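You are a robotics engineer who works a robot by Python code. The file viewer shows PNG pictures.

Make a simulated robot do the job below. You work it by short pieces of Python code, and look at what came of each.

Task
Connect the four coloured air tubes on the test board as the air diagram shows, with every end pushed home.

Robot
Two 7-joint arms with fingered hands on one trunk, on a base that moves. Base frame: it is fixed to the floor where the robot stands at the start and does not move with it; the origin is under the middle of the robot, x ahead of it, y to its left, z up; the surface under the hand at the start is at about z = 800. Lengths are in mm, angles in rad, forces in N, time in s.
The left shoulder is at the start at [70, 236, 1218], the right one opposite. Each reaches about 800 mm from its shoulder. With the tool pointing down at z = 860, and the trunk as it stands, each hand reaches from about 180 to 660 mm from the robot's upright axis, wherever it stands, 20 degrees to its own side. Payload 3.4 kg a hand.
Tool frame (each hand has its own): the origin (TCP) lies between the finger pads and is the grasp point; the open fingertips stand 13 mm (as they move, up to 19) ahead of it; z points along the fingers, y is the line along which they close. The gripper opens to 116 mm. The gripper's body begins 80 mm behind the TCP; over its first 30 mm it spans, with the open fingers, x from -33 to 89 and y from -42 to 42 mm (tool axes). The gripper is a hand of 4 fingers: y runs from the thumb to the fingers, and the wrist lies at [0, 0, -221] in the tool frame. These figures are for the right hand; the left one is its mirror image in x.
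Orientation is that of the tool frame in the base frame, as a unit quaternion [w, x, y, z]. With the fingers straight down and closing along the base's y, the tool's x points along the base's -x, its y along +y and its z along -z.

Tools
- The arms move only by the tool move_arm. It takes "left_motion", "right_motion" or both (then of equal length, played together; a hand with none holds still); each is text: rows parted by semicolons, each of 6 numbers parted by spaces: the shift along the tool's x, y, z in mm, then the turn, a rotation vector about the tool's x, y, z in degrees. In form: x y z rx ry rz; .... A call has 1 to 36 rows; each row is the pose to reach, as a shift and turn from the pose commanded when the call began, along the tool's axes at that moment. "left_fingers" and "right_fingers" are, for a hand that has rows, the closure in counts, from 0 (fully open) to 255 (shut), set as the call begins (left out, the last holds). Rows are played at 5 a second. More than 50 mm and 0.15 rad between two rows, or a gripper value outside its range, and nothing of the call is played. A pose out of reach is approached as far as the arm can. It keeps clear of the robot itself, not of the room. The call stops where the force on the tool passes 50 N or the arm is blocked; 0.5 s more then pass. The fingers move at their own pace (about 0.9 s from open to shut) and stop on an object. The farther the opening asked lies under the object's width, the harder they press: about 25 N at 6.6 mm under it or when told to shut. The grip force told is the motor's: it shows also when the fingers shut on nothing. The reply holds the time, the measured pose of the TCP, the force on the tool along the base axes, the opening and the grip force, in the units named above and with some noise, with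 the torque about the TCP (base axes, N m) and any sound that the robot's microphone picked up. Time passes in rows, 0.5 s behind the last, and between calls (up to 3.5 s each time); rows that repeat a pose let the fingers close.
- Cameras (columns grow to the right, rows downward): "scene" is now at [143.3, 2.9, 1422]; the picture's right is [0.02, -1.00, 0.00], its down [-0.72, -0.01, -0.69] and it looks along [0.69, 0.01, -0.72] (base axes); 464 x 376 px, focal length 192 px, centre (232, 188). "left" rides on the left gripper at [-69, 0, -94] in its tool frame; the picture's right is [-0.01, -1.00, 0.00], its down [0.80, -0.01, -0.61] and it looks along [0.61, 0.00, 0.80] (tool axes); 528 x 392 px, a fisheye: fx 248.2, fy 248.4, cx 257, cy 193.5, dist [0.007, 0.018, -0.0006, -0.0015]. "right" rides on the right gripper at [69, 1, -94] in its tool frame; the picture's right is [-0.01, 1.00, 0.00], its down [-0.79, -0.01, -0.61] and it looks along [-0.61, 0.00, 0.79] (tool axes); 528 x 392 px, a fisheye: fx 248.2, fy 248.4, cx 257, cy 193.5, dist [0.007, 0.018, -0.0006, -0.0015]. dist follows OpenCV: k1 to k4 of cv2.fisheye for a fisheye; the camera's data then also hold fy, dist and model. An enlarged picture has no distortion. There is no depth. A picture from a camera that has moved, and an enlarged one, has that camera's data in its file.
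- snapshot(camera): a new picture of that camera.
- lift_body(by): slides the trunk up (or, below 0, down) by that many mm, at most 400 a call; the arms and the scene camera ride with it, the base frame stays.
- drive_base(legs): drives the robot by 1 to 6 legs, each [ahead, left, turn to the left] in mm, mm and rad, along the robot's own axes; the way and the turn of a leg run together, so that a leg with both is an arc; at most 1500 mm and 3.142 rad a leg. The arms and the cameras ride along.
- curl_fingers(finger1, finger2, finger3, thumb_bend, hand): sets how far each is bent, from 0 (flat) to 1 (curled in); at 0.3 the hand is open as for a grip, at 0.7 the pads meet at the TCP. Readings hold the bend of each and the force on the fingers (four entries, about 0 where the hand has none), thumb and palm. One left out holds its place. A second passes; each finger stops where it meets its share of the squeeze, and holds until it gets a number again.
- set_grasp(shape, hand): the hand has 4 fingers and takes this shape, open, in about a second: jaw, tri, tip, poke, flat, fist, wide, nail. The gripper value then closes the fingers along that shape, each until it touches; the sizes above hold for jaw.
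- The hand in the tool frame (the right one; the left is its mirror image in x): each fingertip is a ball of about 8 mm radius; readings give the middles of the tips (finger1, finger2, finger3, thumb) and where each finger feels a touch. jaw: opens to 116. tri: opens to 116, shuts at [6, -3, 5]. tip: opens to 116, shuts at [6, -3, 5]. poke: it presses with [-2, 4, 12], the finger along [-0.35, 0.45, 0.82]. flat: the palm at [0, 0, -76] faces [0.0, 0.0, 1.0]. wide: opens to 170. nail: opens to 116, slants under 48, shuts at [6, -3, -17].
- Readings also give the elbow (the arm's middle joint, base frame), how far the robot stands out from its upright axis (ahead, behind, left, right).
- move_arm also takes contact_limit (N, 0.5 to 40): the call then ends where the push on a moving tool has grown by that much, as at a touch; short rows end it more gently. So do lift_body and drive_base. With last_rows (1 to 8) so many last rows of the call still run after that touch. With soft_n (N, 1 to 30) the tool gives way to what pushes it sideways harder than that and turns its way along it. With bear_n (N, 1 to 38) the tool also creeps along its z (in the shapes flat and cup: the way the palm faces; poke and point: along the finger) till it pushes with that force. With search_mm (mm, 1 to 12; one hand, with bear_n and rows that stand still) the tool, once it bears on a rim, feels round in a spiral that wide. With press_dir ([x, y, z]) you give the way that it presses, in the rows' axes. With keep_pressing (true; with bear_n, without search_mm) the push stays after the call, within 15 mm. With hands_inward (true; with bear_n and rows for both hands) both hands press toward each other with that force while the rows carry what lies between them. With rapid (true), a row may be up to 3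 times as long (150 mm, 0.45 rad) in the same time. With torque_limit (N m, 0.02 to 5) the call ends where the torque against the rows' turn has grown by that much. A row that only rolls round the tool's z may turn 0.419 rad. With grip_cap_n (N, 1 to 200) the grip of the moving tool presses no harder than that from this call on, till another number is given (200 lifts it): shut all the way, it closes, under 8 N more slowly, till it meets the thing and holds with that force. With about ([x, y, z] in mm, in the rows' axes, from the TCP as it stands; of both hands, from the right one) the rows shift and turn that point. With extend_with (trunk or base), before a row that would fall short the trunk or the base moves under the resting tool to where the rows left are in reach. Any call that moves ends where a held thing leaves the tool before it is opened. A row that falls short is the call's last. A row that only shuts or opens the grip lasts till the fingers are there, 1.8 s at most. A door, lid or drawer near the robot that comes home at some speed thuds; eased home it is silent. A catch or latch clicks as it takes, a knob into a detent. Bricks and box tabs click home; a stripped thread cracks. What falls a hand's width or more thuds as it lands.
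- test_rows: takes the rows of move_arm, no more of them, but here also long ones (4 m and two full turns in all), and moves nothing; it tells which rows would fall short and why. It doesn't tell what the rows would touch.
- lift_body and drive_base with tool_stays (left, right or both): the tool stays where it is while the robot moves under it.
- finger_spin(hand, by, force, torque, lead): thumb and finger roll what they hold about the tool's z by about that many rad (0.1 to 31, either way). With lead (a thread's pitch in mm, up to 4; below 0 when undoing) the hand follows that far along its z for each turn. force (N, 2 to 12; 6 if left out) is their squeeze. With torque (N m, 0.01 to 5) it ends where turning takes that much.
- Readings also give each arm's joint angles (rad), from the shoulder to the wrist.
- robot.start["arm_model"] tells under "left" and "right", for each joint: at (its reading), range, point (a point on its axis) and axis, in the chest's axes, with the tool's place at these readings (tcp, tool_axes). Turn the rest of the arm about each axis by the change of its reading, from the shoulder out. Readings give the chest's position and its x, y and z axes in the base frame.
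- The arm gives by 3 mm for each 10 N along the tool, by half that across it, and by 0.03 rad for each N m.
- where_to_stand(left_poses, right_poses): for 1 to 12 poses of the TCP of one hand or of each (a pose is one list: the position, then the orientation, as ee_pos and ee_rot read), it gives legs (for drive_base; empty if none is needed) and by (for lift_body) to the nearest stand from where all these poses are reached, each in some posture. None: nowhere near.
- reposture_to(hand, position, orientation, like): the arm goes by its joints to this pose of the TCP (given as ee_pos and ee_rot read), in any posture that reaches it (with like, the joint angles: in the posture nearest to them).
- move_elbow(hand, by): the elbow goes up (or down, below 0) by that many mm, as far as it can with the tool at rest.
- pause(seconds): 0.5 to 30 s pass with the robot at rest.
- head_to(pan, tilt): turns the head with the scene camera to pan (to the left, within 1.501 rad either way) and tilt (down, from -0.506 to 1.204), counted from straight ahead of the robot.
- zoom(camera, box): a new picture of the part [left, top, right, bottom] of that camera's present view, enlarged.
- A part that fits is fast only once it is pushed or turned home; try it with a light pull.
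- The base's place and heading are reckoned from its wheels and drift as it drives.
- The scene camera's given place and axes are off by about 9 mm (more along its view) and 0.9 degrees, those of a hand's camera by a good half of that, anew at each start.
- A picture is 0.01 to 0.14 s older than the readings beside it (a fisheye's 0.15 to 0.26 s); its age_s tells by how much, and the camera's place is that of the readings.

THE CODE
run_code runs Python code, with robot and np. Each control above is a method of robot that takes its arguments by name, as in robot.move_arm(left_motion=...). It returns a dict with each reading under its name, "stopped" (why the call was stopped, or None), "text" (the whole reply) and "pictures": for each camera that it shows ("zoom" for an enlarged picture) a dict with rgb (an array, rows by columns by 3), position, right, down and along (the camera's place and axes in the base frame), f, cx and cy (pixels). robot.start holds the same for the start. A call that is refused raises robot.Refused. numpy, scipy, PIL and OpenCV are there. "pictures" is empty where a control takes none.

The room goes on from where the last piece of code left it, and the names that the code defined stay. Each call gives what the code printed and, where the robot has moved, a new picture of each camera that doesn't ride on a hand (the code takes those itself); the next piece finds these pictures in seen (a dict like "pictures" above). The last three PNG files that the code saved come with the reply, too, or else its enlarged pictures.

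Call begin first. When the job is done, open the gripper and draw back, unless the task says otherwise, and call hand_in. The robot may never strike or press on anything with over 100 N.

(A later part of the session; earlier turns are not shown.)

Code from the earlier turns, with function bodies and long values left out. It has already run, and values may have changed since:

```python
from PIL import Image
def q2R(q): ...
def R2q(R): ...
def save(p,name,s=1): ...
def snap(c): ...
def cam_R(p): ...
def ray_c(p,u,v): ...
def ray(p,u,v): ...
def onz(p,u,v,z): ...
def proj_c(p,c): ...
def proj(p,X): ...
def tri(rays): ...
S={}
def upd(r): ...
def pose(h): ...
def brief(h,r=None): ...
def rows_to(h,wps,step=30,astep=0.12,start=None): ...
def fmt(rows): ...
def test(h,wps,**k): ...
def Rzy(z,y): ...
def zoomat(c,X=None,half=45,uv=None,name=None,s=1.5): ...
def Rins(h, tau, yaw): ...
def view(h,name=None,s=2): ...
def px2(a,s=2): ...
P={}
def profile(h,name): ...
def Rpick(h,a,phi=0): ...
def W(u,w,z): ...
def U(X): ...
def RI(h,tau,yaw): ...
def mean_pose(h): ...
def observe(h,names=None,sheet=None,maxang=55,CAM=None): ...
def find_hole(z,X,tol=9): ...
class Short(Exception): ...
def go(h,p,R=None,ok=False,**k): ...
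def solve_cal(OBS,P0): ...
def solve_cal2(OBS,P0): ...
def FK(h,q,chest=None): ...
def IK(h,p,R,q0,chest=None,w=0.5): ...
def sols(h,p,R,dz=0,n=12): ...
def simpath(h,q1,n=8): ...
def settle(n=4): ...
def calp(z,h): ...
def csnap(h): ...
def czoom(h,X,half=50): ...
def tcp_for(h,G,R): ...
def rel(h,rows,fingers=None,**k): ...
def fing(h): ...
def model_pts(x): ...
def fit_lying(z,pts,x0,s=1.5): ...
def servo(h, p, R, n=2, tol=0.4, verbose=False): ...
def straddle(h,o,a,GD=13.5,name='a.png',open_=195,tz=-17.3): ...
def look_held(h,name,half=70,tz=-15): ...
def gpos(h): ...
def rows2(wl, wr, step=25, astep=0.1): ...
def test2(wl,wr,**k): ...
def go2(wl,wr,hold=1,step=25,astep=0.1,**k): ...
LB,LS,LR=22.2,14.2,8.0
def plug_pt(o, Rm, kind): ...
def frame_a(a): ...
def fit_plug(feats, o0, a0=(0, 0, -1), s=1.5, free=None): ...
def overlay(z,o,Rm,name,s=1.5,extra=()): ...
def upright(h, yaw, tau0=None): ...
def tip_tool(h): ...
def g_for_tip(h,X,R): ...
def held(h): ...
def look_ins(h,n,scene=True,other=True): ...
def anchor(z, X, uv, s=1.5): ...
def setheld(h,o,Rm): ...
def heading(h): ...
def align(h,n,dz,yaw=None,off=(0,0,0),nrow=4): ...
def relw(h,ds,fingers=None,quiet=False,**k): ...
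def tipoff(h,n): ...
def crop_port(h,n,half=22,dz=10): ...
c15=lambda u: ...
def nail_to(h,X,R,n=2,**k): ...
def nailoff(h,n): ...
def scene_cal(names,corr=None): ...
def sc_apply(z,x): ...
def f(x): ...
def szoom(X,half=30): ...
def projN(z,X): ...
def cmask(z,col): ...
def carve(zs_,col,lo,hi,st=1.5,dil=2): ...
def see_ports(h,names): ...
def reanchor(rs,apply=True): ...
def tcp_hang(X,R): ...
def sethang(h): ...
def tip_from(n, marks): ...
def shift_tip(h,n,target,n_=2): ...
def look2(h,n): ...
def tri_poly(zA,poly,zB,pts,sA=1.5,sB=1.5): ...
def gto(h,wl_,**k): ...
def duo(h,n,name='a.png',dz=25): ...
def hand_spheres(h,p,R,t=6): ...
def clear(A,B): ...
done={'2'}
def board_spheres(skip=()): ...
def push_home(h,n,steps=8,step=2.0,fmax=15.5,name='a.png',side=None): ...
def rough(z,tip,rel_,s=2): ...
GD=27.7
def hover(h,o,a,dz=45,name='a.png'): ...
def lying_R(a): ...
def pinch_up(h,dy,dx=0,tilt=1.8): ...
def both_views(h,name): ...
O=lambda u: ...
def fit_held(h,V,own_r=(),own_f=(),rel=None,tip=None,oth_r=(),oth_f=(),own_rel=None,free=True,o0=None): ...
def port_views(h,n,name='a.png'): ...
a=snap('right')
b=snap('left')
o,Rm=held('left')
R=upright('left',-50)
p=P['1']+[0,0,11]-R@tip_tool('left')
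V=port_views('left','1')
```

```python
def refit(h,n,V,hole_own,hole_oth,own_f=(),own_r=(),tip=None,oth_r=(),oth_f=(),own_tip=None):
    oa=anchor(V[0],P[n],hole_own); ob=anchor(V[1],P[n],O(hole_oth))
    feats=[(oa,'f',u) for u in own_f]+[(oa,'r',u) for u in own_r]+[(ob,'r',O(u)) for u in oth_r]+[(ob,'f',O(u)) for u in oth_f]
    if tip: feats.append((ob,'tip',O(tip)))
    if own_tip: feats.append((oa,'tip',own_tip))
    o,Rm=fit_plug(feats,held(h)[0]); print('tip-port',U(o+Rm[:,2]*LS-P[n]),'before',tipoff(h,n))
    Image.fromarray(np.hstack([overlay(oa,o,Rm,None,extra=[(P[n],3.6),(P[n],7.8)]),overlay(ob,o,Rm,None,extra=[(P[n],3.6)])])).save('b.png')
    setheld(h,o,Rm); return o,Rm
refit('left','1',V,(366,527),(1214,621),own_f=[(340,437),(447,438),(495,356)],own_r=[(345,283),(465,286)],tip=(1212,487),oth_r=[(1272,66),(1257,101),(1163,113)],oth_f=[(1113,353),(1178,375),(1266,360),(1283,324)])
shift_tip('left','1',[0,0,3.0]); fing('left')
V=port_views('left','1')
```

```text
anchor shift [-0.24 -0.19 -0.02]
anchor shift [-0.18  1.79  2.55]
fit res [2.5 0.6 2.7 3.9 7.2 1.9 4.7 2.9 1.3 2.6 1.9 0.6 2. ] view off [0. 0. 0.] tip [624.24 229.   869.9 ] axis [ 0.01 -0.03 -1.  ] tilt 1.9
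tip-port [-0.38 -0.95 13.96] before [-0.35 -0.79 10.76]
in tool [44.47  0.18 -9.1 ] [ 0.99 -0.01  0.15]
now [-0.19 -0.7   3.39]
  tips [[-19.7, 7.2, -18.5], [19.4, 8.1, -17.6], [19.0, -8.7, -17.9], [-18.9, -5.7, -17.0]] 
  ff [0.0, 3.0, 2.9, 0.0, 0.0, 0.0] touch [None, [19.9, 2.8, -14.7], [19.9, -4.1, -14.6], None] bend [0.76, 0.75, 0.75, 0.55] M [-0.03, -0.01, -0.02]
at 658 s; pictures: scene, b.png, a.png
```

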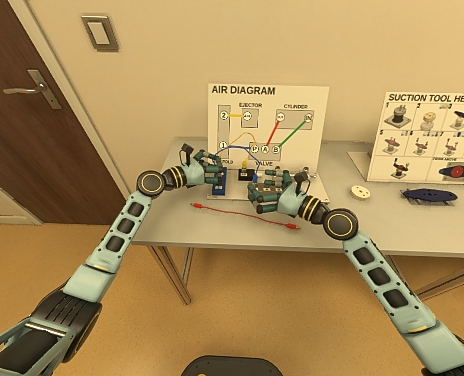

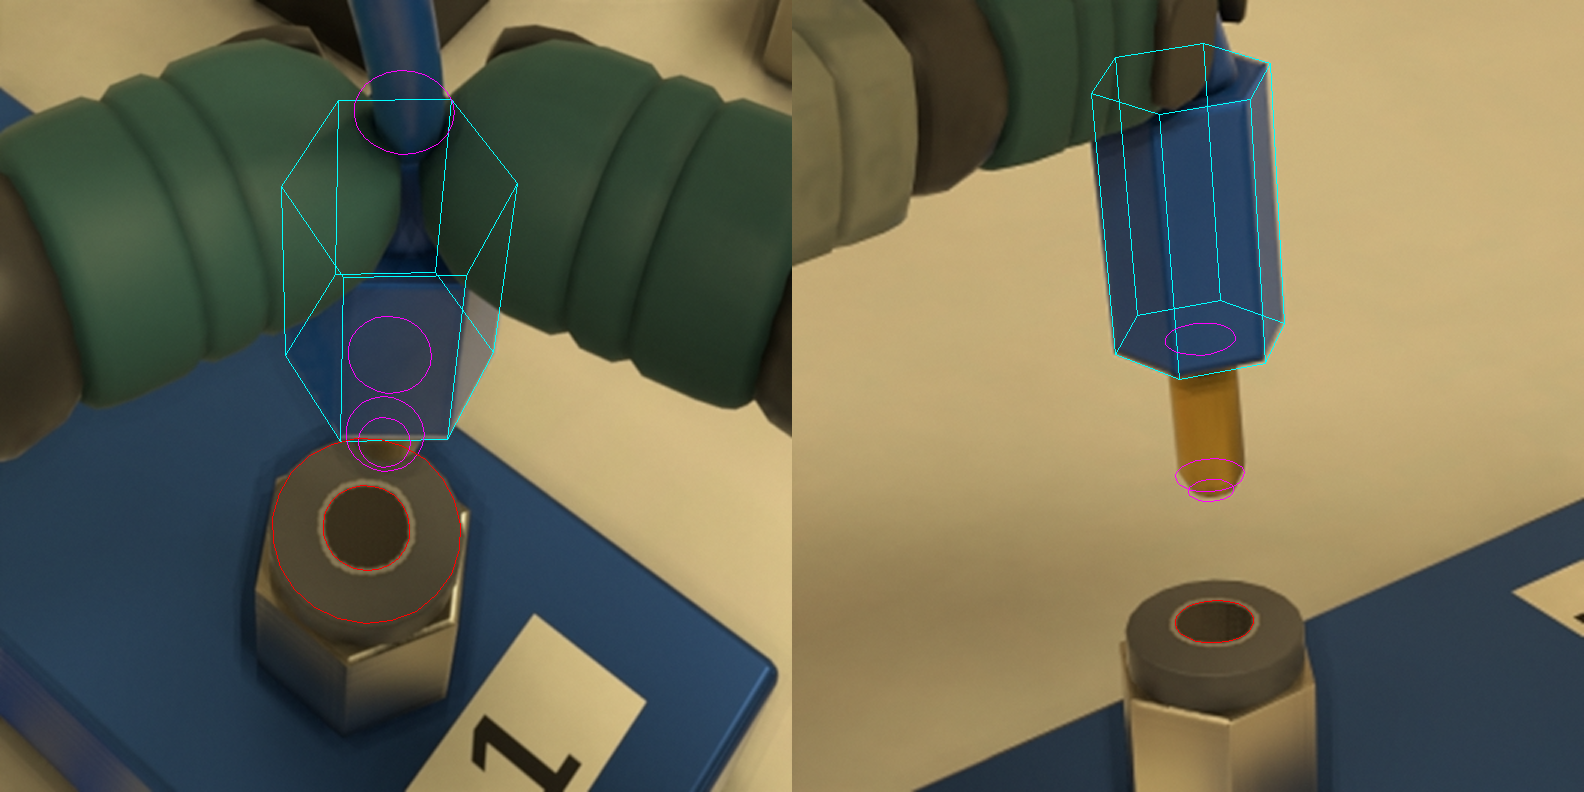

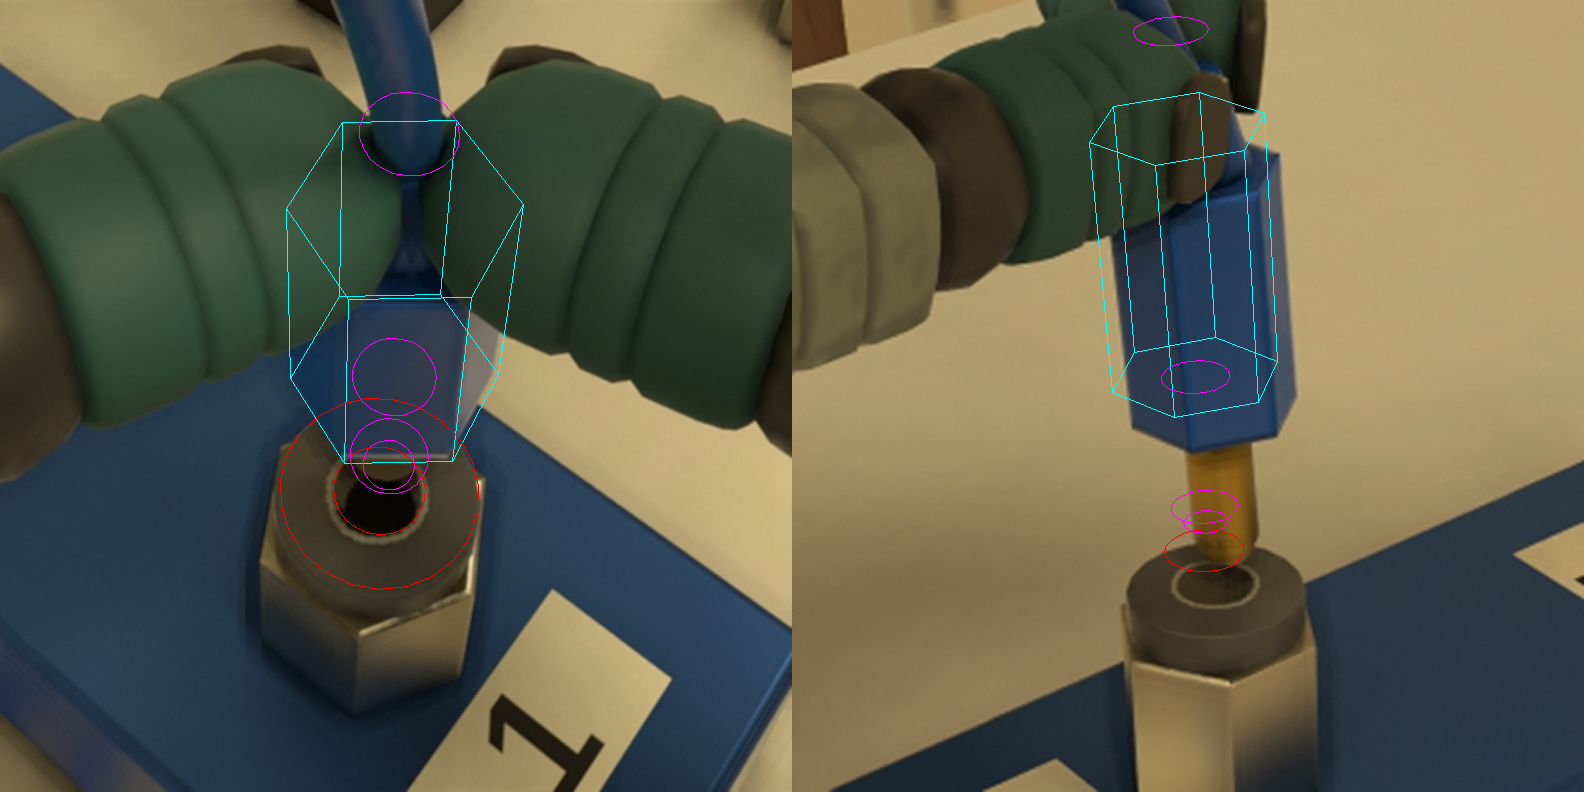

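```python
refit('left','1',V,(377,494),(1215,585),own_f=[(347,457),(452,457),(500,380)],tip=(1227,556),oth_r=[(1279,153),(1262,190),(1172,204)],oth_f=[(1132,429),(1193,451),(1279,436),(1297,399)])
d=-tipoff('left','1'); d[2]=0; print(d); d=W(*d)
r=relw('left',[d*0.6,d,d]+[d+[0,0,-k] for k in np.arange(1,5.1,1)],contact_limit=3.5); settle(2); print(tipoff('left','1'),nailoff('left','1'),U(S['left_Fm'])); fing('left')
V=port_views('left','1')
```

```text
anchor shift [ 0.14 -0.3   0.15]
anchor shift [-0.17  1.87  2.67]
fit res [1.4 0.9 7.7 1.5 1.1 0.7 0.5 2.6 1.7 0.9 1. ] view off [0. 0. 0.] tip [624.82 228.37 859.55] axis [ 0.01 -0.04 -1.  ] tilt 2.4
tip-port [ 0.19 -1.58  3.61] before [-0.19 -0.7   3.39]
in tool [44.16 -0.08 -8.39] [ 0.99 -0.01  0.16]
[-0.19  1.58  0.  ]
[ 0.27 -0.26 -1.06] [ 0.36  0.56 38.48] [ 0.07  0.29 -0.11]
  tips [[-19.7, 7.2, -18.5], [19.4, 8.1, -17.6], [19.0, -8.7, -17.9], [-18.9, -5.7, -17.0]] 
  ff [0.1, 3.0, 2.9, 0.0, 0.0, 0.0] touch [None, [20.8, 2.5, -15.9], [20.3, -3.0, -15.2], None] bend [0.76, 0.75, 0.75, 0.55] M [-0.01, 0.01, -0.01]
at 661 s; pictures: scene, b.png, a.png
```

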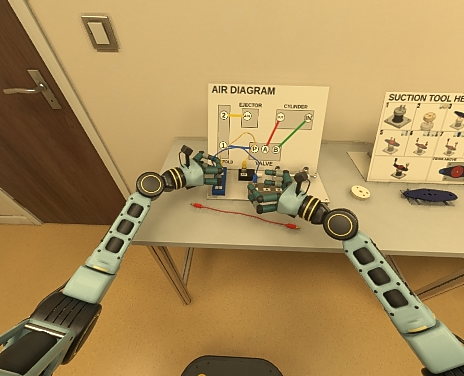

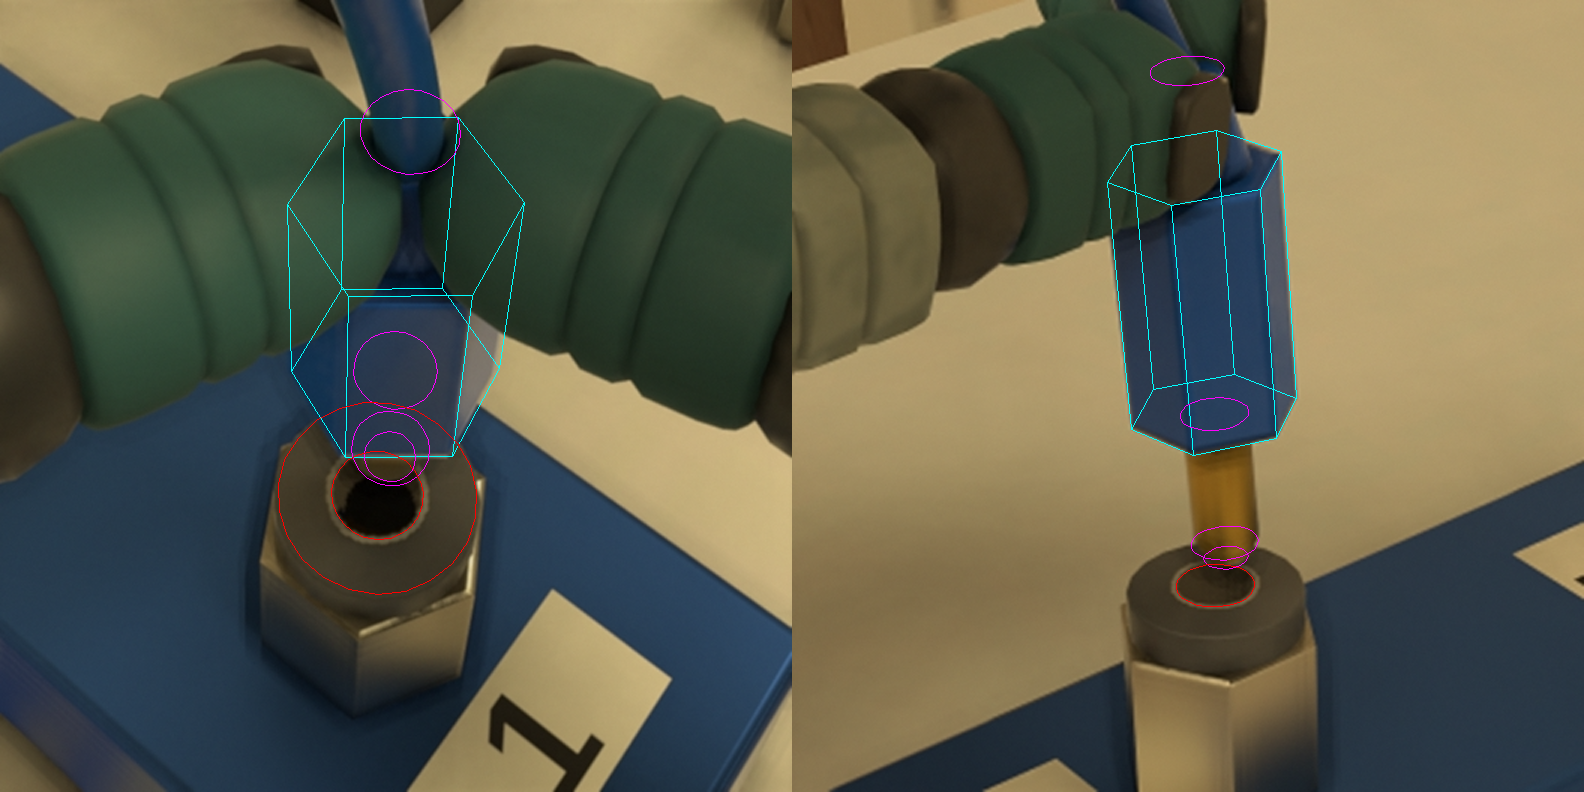

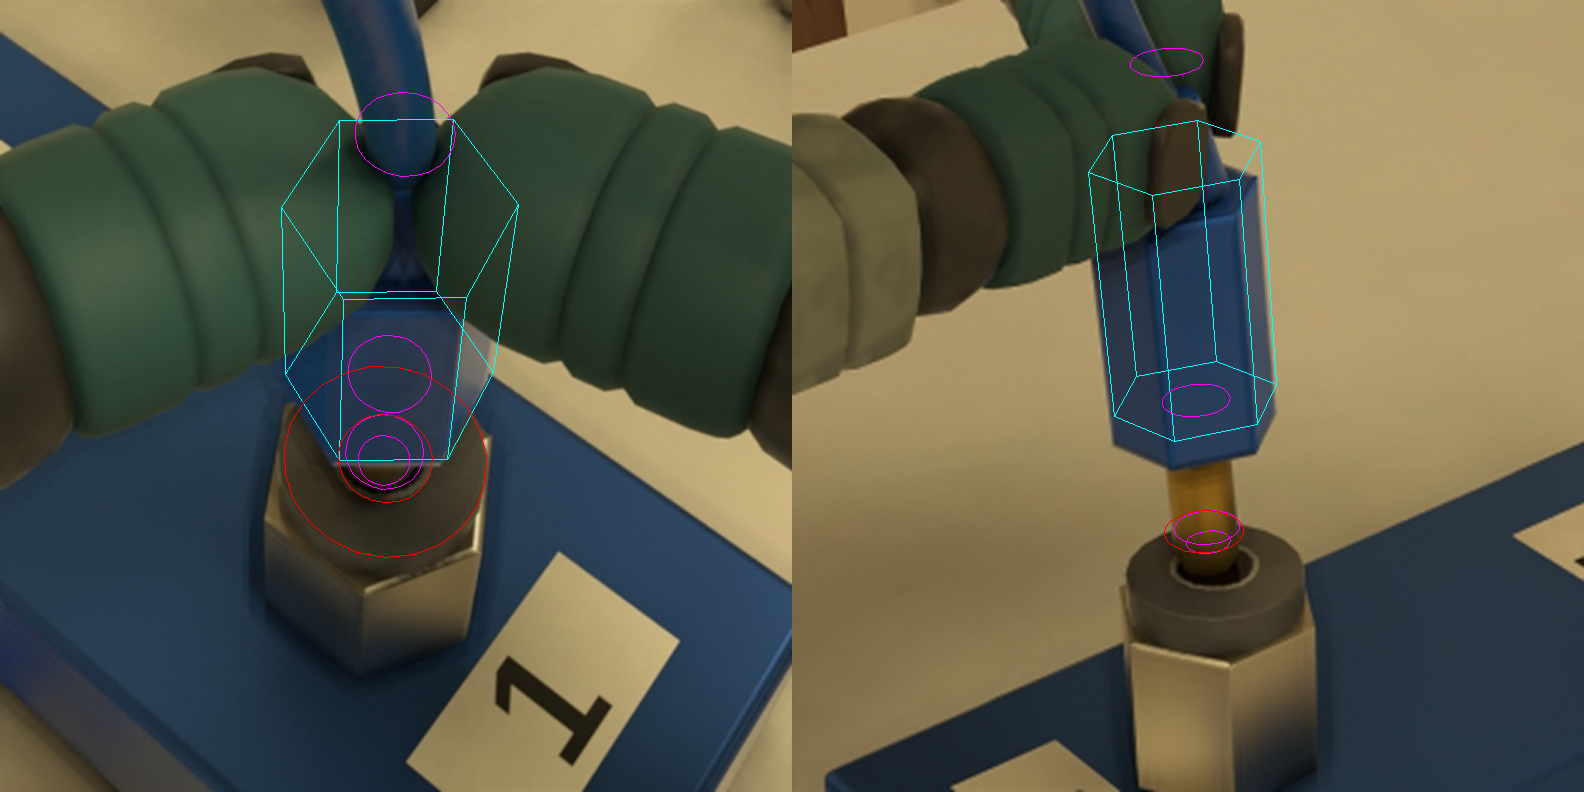

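```python
f=W(0.64,-0.77,0)
r=relw('left',[f*min(0.8,0.2*k)+[0,0,-k] for k in np.arange(1,7.1,1)],contact_limit=3.5); settle(2); print(tipoff('left','1'),nailoff('left','1'),U(S['left_Fm'])); fing('left')
V=port_views('left','1')
```

```text
>> stopped in row 7 (left hand): the force on the tool changed by as much as was asked; the commanded pose now lies on the row's line, as far along as the tool got
[ 0.11  0.71 -4.59] [ 0.23  1.47 34.95] [-0.14  0.14 -0.32]
  tips [[-19.7, 7.2, -18.5], [19.4, 8.1, -17.6], [19.4, -8.2, -17.2], [-18.9, -5.7, -17.0]] 
  ff [0.0, 2.6, 2.8, 0.0, 0.0, 0.0] touch [None, [18.7, 3.2, -14.3], [19.4, -3.0, -13.8], None] bend [0.76, 0.75, 0.75, 0.55] M [0.02, 0.05, -0.03]
at 664 s; pictures: scene, a.png
```

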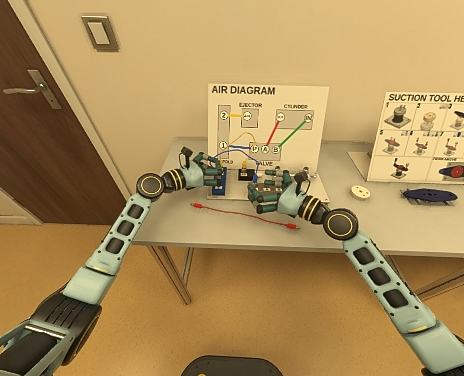

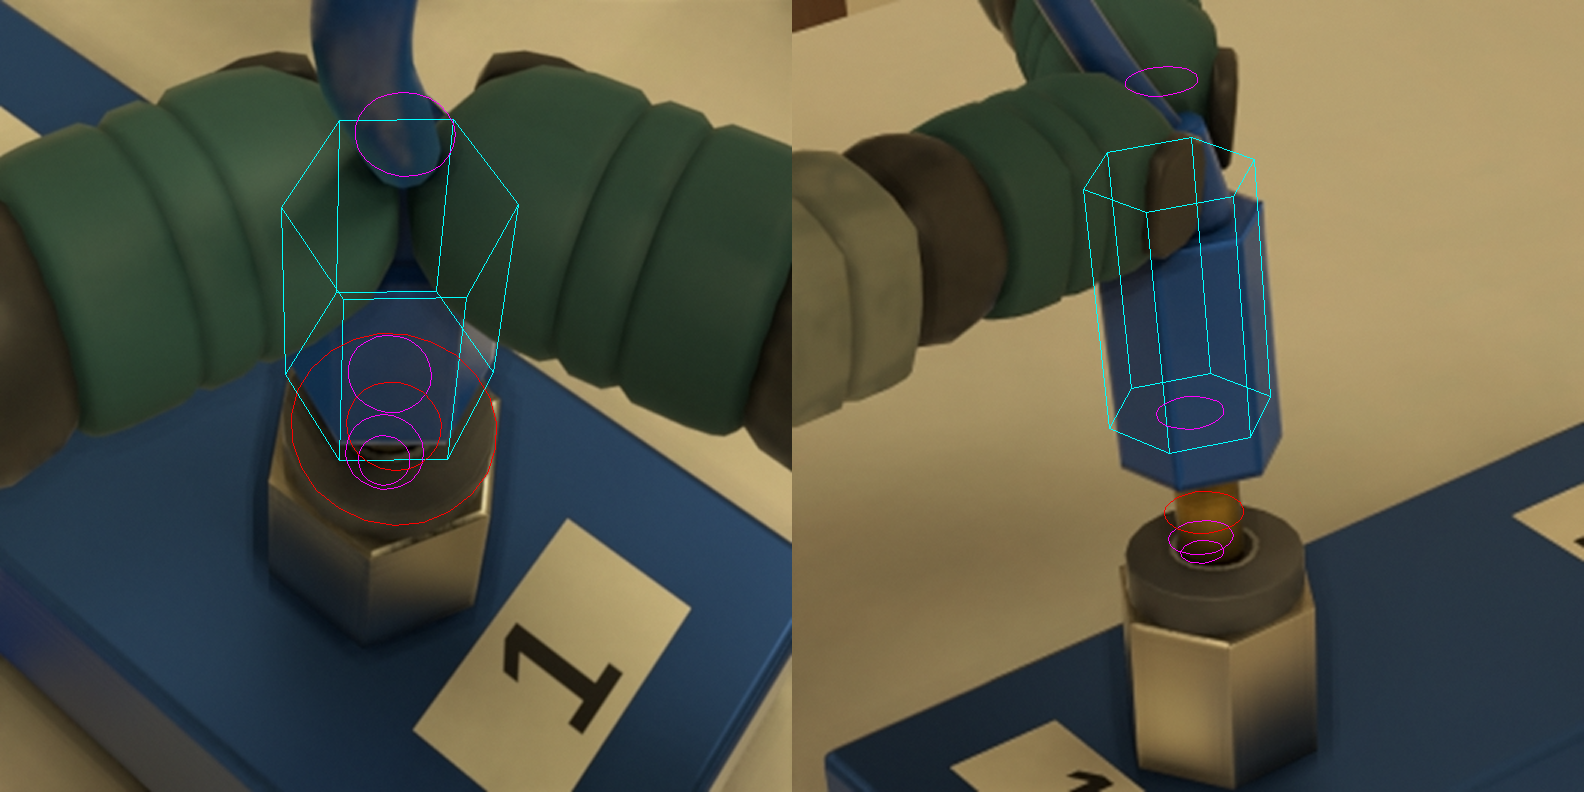

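```python
relw('left',[f*0.6,f*1.2+[0,0,-0.5],f*1.2+[0,0,-0.5]])
print(push_home('left','1',steps=12))
```

```text
[ 0.61  1.07 33.14] [0.09 0.39 4.8 ] [2.9, 4.4] [[20.2, 3.3, -14.6], [20.9, -3.5, -12.4]]
[ 0.53 -0.88 31.35] [-0.02 -0.1   3.9 ] [3.0, 3.8] [[20.0, 2.3, -14.1], [20.9, -3.8, -13.6]]
[ 1.4  -0.67 28.85] [-1.12  0.05  6.2 ] [3.3, 6.2] [[19.6, 3.2, -12.8], [21.4, -3.8, -12.1]]
[ 0.33  0.27 27.41] [-0.34 -1.05  9.4 ] [5.2, 7.0] [[22.2, 3.9, -12.1], [21.9, -3.6, -11.5]]
[ 0.78 -0.44 26.42] [-0.63 -0.98 11.6 ] [5.6, 9.1] [[22.2, 3.9, -12.2], [21.6, -5.2, -10.1]]
  >> heard: snap
[-0.02  0.78 25.75] [-0.99 -1.21  9.3 ] [3.6, 9.1] [[20.5, 4.3, -12.6], [21.8, -5.4, -11.1]]
[ 0.39 -0.59 23.63] [-0.67 -0.26  9.1 ] [5.0, 7.7] [[22.4, 3.8, -12.1], [21.1, -4.5, -11.1]]
[-0.04 -0.46 23.22] [-0.   -0.92 14.3 ] [8.9, 8.6] [[22.1, 3.5, -10.8], [21.4, -4.7, -11.7]]
[ 0.82 -0.47 23.98] [-0.04 -1.53 19.3 ] [11.9, 10.7] [[22.1, 4.1, -9.6], [21.9, -4.9, -11.8]]
True
at 672 s; pictures: scene, a.png
```

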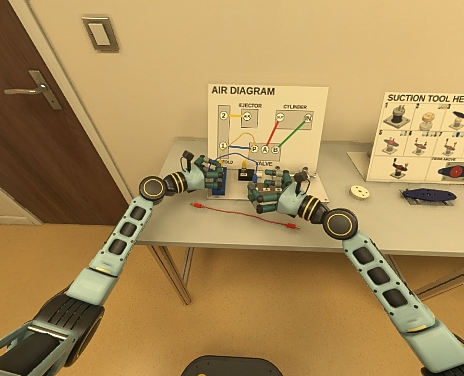

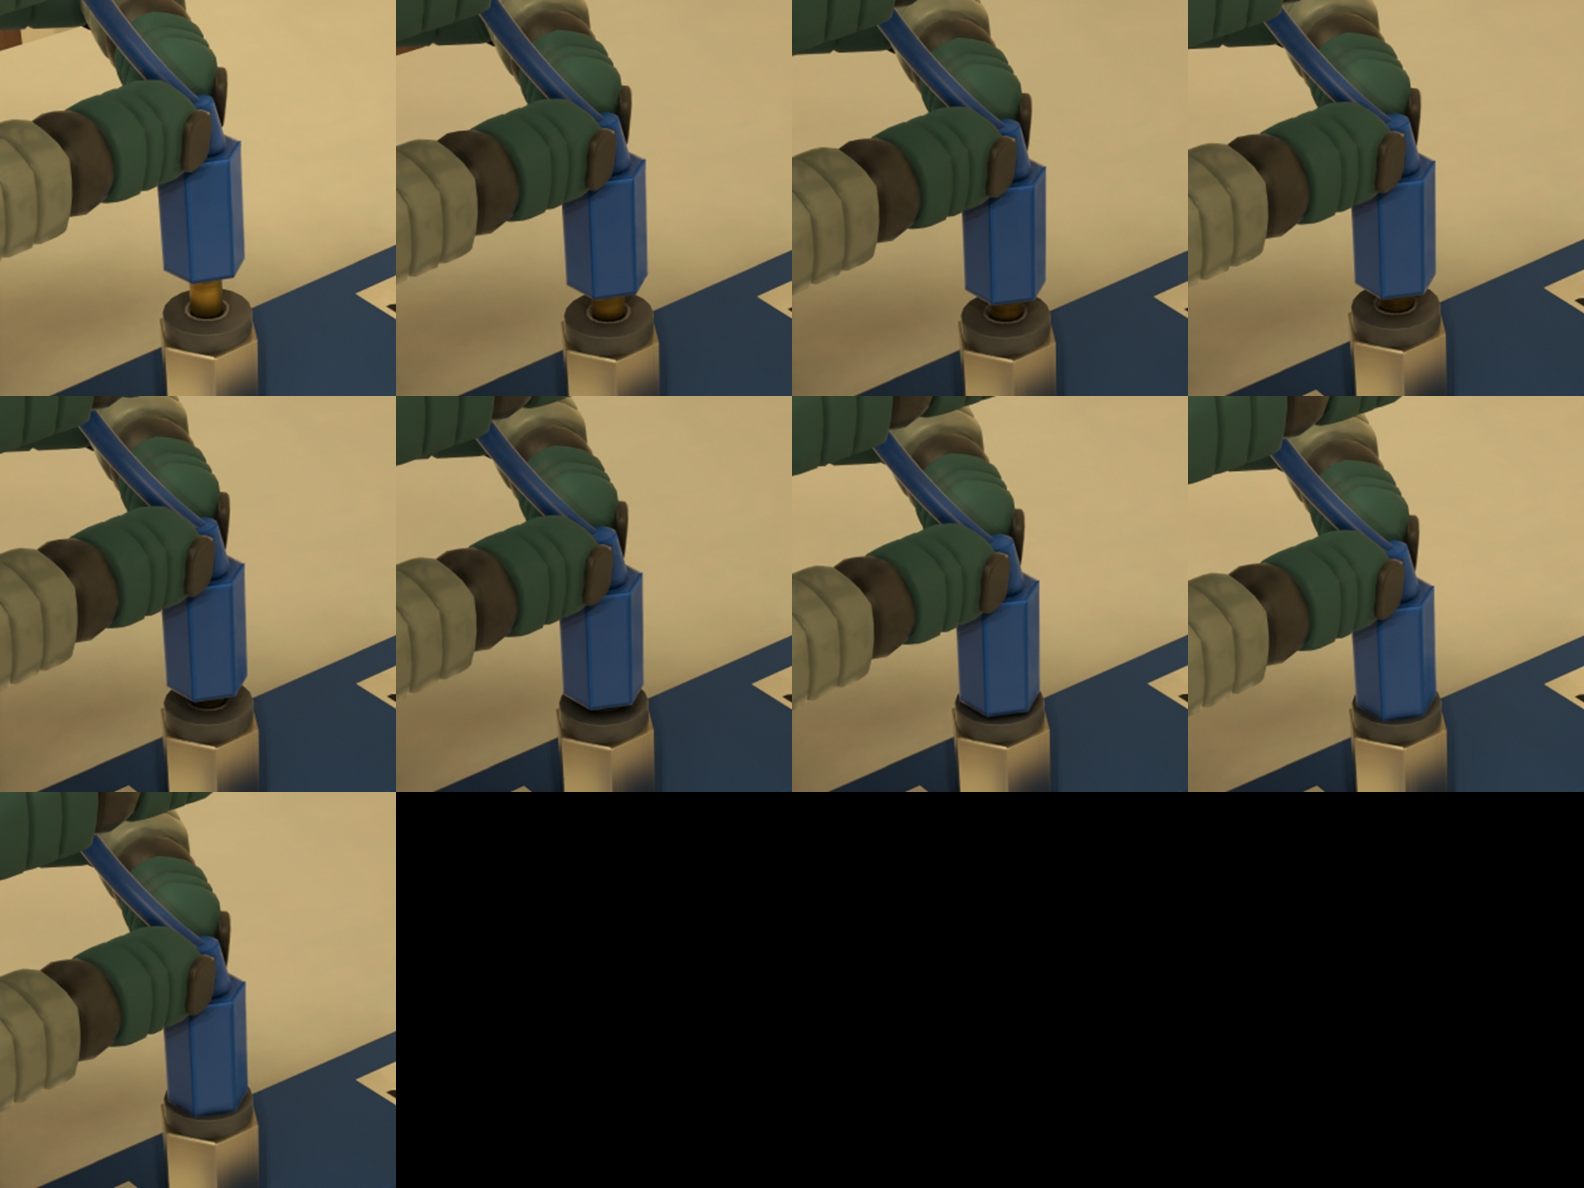

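```python
done.add('1')
relw('left',[[0,0,d] for d in(3,6,8,9,9)]); print(nailoff('left','1'),S['left_contact_force'])
rel('left',[[0]*6]*4,fingers=170); fing('left')
def twov(name='a.png'):
    a=snap('left'); b=snap('right')
    Image.fromarray(np.hstack([a['rgb'],b['rgb']]).astype(np.uint8)).resize((1584,588),Image.BICUBIC).save(name)
twov()
```

```text
[-0.33 -0.52 24.25] [-1.1, -0.2, -0.7]
left t 675.0 stop None p [569.7 352.9 898.5] z [ 0.79 -0.6  -0.12] y [ 0.61  0.79 -0.01] F [0.0, -1.0, -0.3] w 38.7 gf 0.0
  tips [[-19.3, 26.3, -15.1], [19.3, 26.9, -16.6], [19.1, -25.9, -15.8], [-19.2, -25.9, -17.1]] 
  ff [0.0, 0.1, 0.0, 0.0, 0.0, 0.0] touch [None, [19.8, 3.1, -12.6], [20.3, -2.8, -14.2], None] bend [0.61, 0.61, 0.6, 0.48] M [0.03, 0.02, -0.01]
at 675 s; pictures: scene, a.png
```

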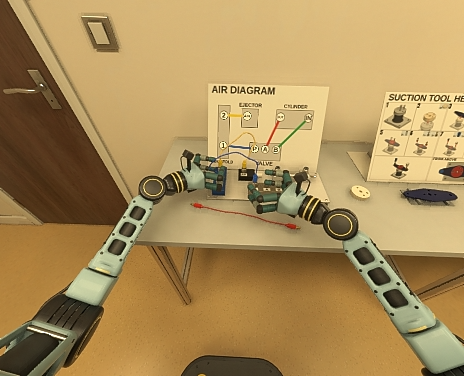

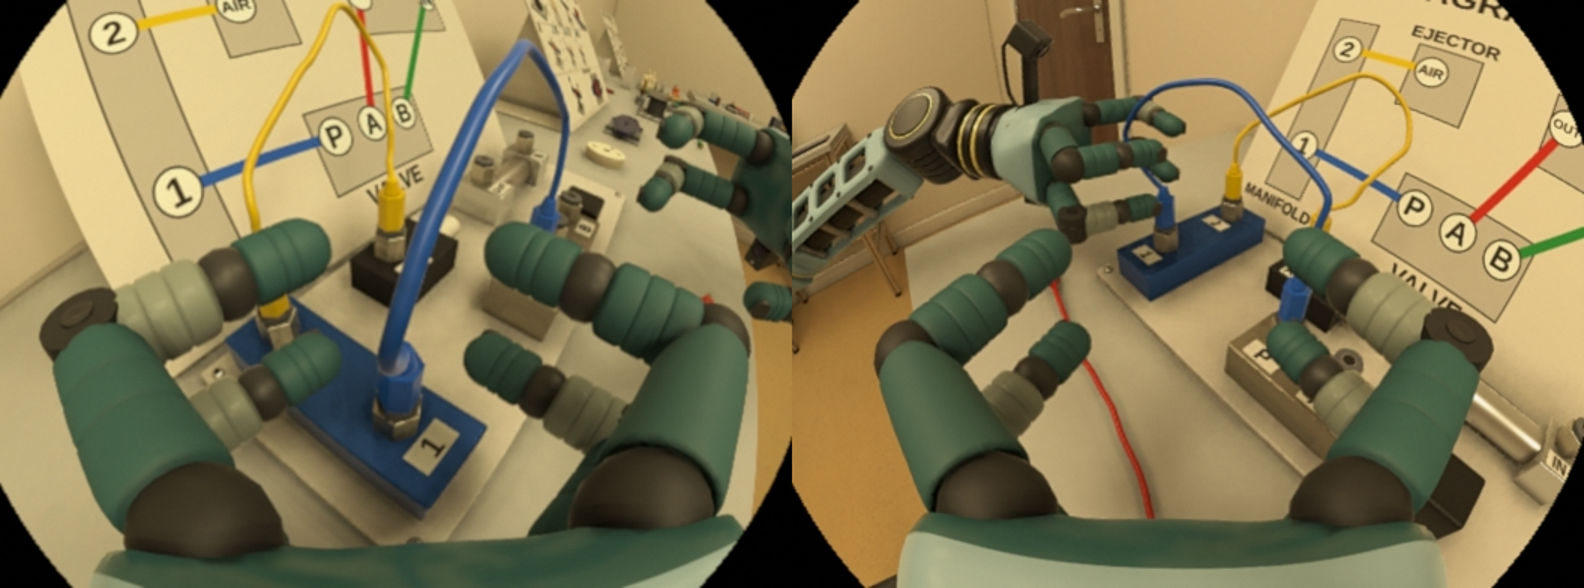

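```python
rel('left',[[0,0,-d,0,0,0] for d in(5,12,22,35,55,80)],contact_limit=3)
wl=[(W(520,340,960),RI('left',30,-60)),(W(490,370,990),RI('left',60,-80))]
wr=[(W(490,40,940),RI('right',30,60)),(W(470,-70,980),RI('right',60,70))]
if test2(wl,wr): go2(wl,wr)
zs=szoom(W(510,150,805),75); save(zs,'a.png',2)
```

```text
left t 679.4 stop None p [508.  402.4 906.8] z [ 0.78 -0.61 -0.12] y [ 0.61  0.79 -0.01] F [1.3, 0.6, -0.4] w 38.7 gf 0.1
12 rows
every row is in reach
left G [488.28 370.96 989.44] q [0.995, 0.796, -0.52, 1.749, 1.576, -1.799, 0.948] F [-0.1, 0.8, -0.3] ff [0.1, 0.0, 0.1, 0.0] elb [ 248.55  577.96 1004.2 ]
right G [471.09 -69.95 977.78] q [0.86, 0.904, -0.443, 1.913, 1.559, -1.716, 1.133] F [-0.3, 0.8, 0.6] ff [0.0, 0.0, 0.1, 0.0] elb [ 223.92 -289.2   997.3 ]
at 683 s; pictures: scene, a.png
```

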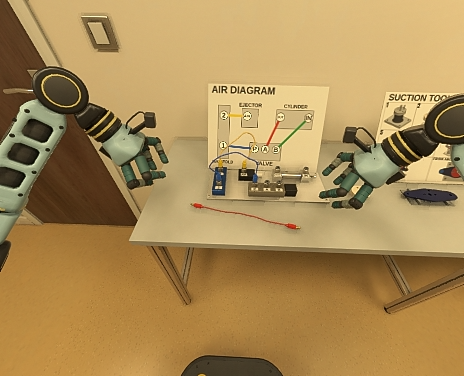

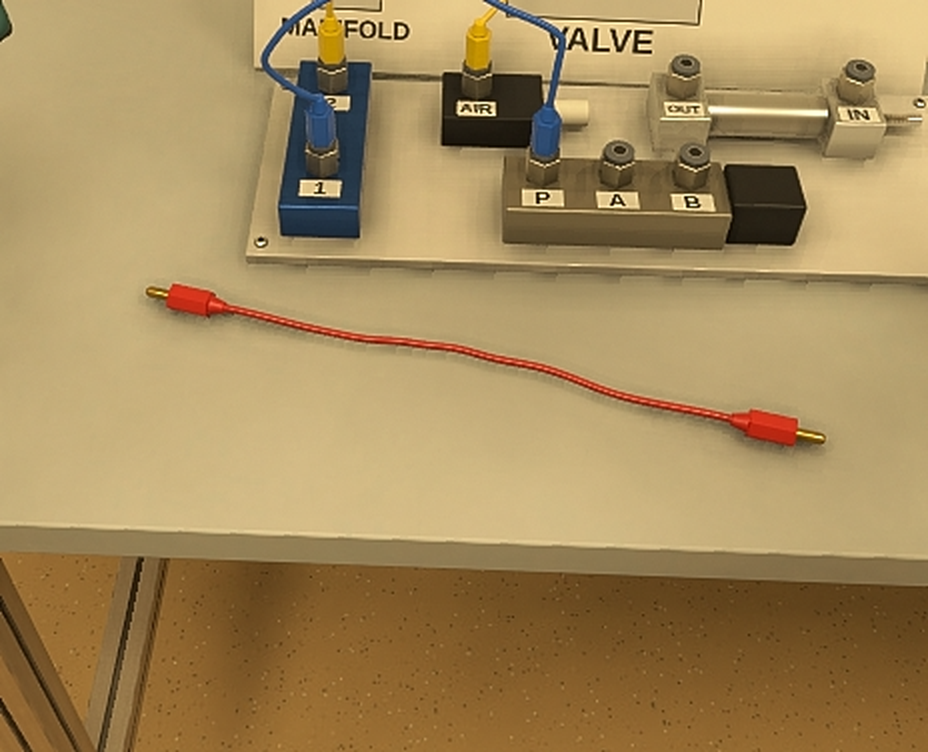

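```python
oR,aR=rough(zs,(826,439),(730,418)); oL,aL=rough(zs,(146,291),(231,309))
print(GD)
zR=hover('right',oR,aR)
```

```text
[480.74 -24.12 807.  ] -102.13996204546467 45.184301471963174
[553.96 318.51 807.  ] 78.3125075921779 47.851181067676464
27.7
right [490.09  19.98 857.  ] [1.258, 0.565, -1.267, 1.637, 1.311, -1.712, 1.236] [ 308.08 -204.76 1027.8 ] None
at 687 s; pictures: scene, a.png
```

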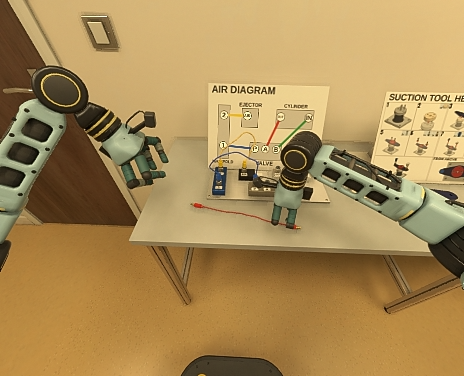

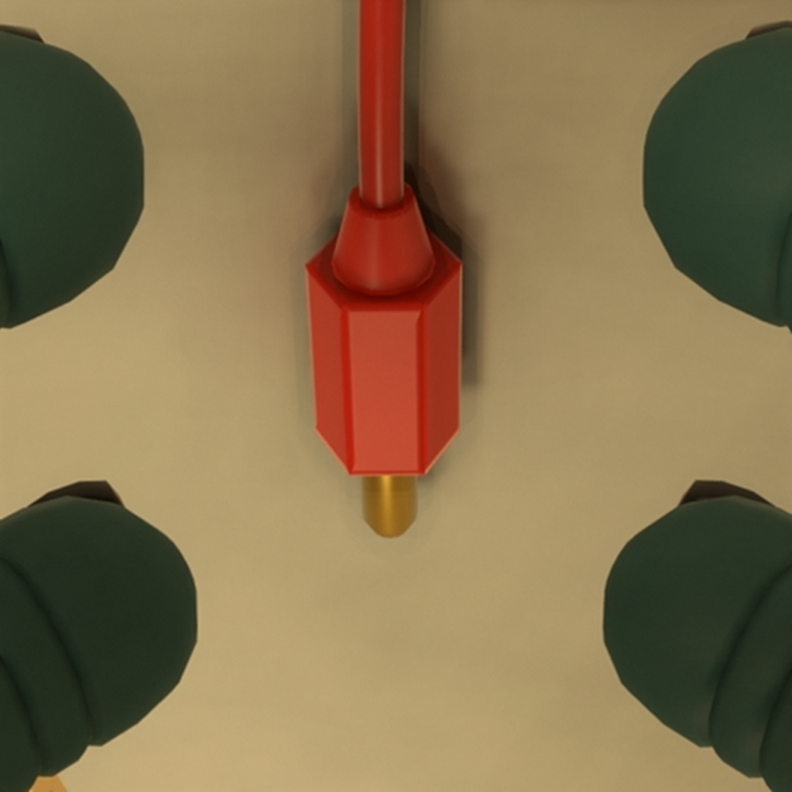

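```python
oR,aR=fit_lying(zR,[(306,265),(343,308),(423,308),(462,264),(316,429),(350,474),(425,474),(459,427)],[oR[0],oR[1],np.arctan2(aR[1],aR[0]),807])
z=straddle('right',oR,aR,GD=27.7,open_=200)
```

```text
front face [472.82  96.2  804.36] yaw -89.64880060447733 res 2.6440165022853535
off [ 0.46 -0.76 16.2 ]
stopped in row 12 (right hand): the force on the tool changed by as much as was asked; the commanded pose now lies on the row's line, as far along as the tool got
[-0.84 -2.79 -0.6 ] [-0.09  0.38  1.9 ]
  tips [[18.7, 19.8, -17.7], [-19.5, 20.8, -18.5], [-19.6, -20.9, -17.1], [19.1, -21.0, -17.5]] 
  ff [1.3, 0.1, 0.0, 0.0, 0.4, 0.0] touch [[19.0, 18.9, -8.4], None, None, [19.8, -19.1, -8.6]] bend [0.66, 0.66, 0.66, 0.48] M [0.02, 0.0, 0.01]
at 699 s; pictures: scene, a.png
```

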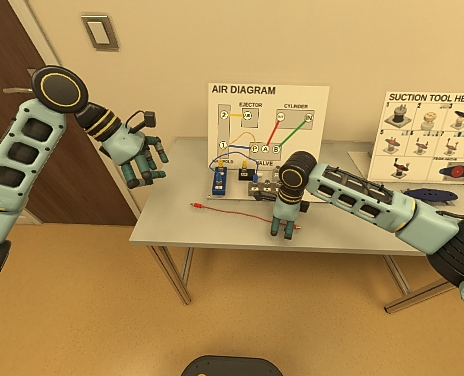

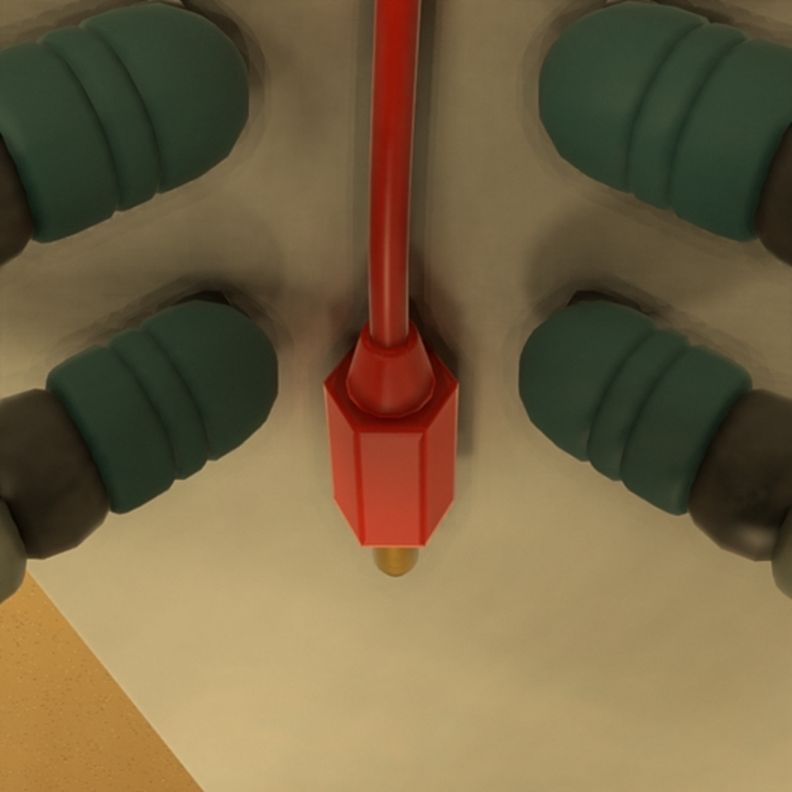

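```python
def lying_in_tool(h,z,pts,o,a):
    o2,a2=fit_lying(z,pts,[o[0],o[1],np.arctan2(a[1],a[0]),807]); p,R=pose(h)
    print('cone(27.7) in tool',R.T@(o2-a2*27.7-p),'axis',R.T@a2); return o2,a2
o2,a2=lying_in_tool('right',z,[(325,384),(357,431),(427,431),(459,382),(333,500),(361,546),(425,546),(454,498)],oR,aR)
```

```text
front face [472.08  95.51 805.85] yaw -89.87432328080999 res 1.5561265968660223
cone(27.7) in tool [-16.91   0.08 -14.12] axis [-1.   -0.01  0.  ]
at 699 s; pictures: none, as the robot has not moved
```

```python
rel('right',[[0,0,-1.5,0,0,0],[2.0,0,-1.5,0,0,0],[2.0,0,-1.0,0,0,0]])
pinch_up('right',0.0,0,1.8)
```

```text
right t 699.4 stop None p [473.3 142.9 793.4] z [-0.01 -0.   -1.  ] y [ 1.    0.   -0.01] F [-0.1, 0.0, 0.8] w 25.5 gf 0.1
right t 700.1 stop None p [473.3 142.4 793.3] z [-0.01  0.03 -1.  ] y [ 1.    0.01 -0.01] F [-0.1, 0.1, 0.1] w 25.9 gf 0.0
right t 701.1 stop None p [473.1 144.3 791.9] z [-0.01  0.03 -1.  ] y [ 1.    0.01 -0.01] F [-0.7, 0.3, 3.6] w 25.9 gf 0.1
right t 704.4 stop None p [472.7 144.  791.8] z [-0.01  0.03 -1.  ] y [ 1.    0.01 -0.01] F [-0.1, 1.6, 2.5] w 0.1 gf 5.0
  tips [[19.6, 7.4, -16.6], [-19.3, 8.9, -18.1], [-19.5, -8.7, -18.4], [19.3, -4.7, -16.8]] 
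  ff [0.1, 5.0, 5.2, 0.0, 0.1, 0.0] touch [None, [-21.0, 3.8, -16.1], [-20.3, -3.2, -15.4], None] bend [0.75, 0.74, 0.75, 0.57] M [-0.09, 0.01, -0.01]
right t 705.8 stop None p [472.4 145.4 818.2] z [-0.01  0.03 -1.  ] y [ 1.    0.01 -0.01] F [-0.9, 0.0, 0.5] w 0.1 gf 5.0
  tips [[19.6, 7.4, -16.6], [-18.9, 9.6, -18.4], [-19.5, -8.7, -18.4], [19.3, -4.7, -16.8]] 
  ff [0.0, 3.0, 3.1, 0.0, 0.0, 0.1] touch [None, [-19.9, 4.1, -14.3], [-19.0, -1.8, -15.7], None] bend [0.75, 0.74, 0.75, 0.57] M [0.01, -0.02, -0.01]
at 707 s; pictures: scene, a.png, b.png
```

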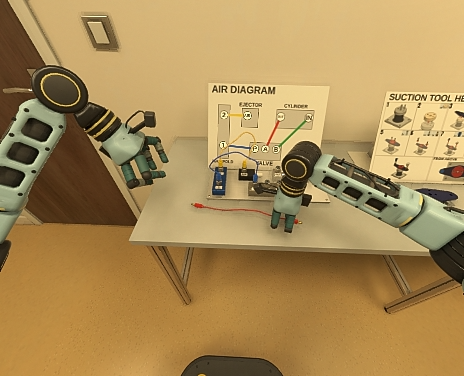

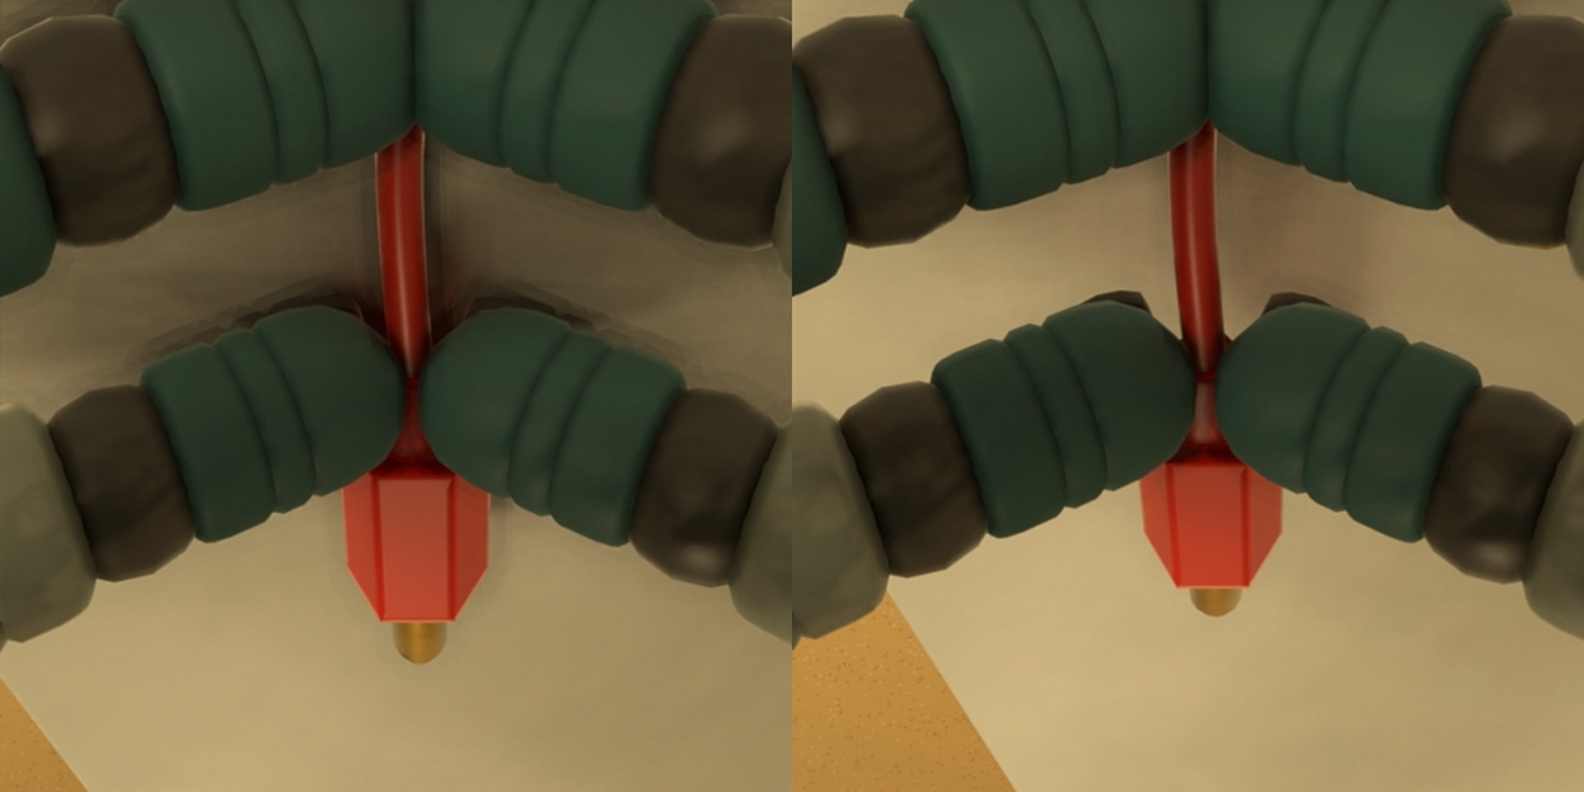

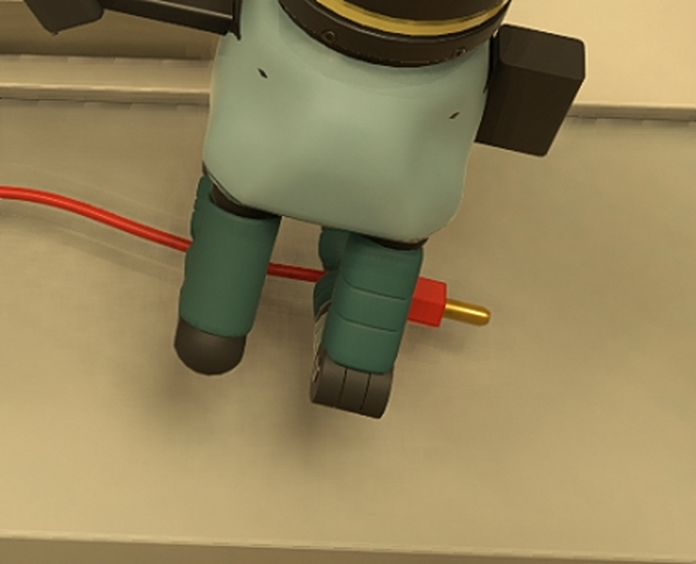

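```python
gto('right',[(W(440,10,842),RI('right',86,72)),(W(400,-65,845),RI('right',84,66))],step=10,astep=0.05); settle(2); fing('right')
zs=szoom(W(480,100,805),75); save(zs,'a.png',2)
```

```text
right [399.97 -63.9  843.07] [1.063, 1.077, -1.161, 2.142, 1.365, -1.546, 1.428] [ 212.31 -310.67 1029.8 ] None
  tips [[19.6, 7.4, -16.6], [-18.7, 7.0, -19.2], [-18.4, -5.5, -19.0], [19.3, -4.7, -16.8]] 
  ff [0.0, 0.0, 0.0, 0.1, 0.0, 0.0] touch [None, [-19.9, 4.1, -14.3], [-19.0, -1.8, -15.7], None] bend [0.75, 0.76, 0.77, 0.57] M [0.03, -0.03, 0.0]
at 712 s; pictures: scene, a.png
```

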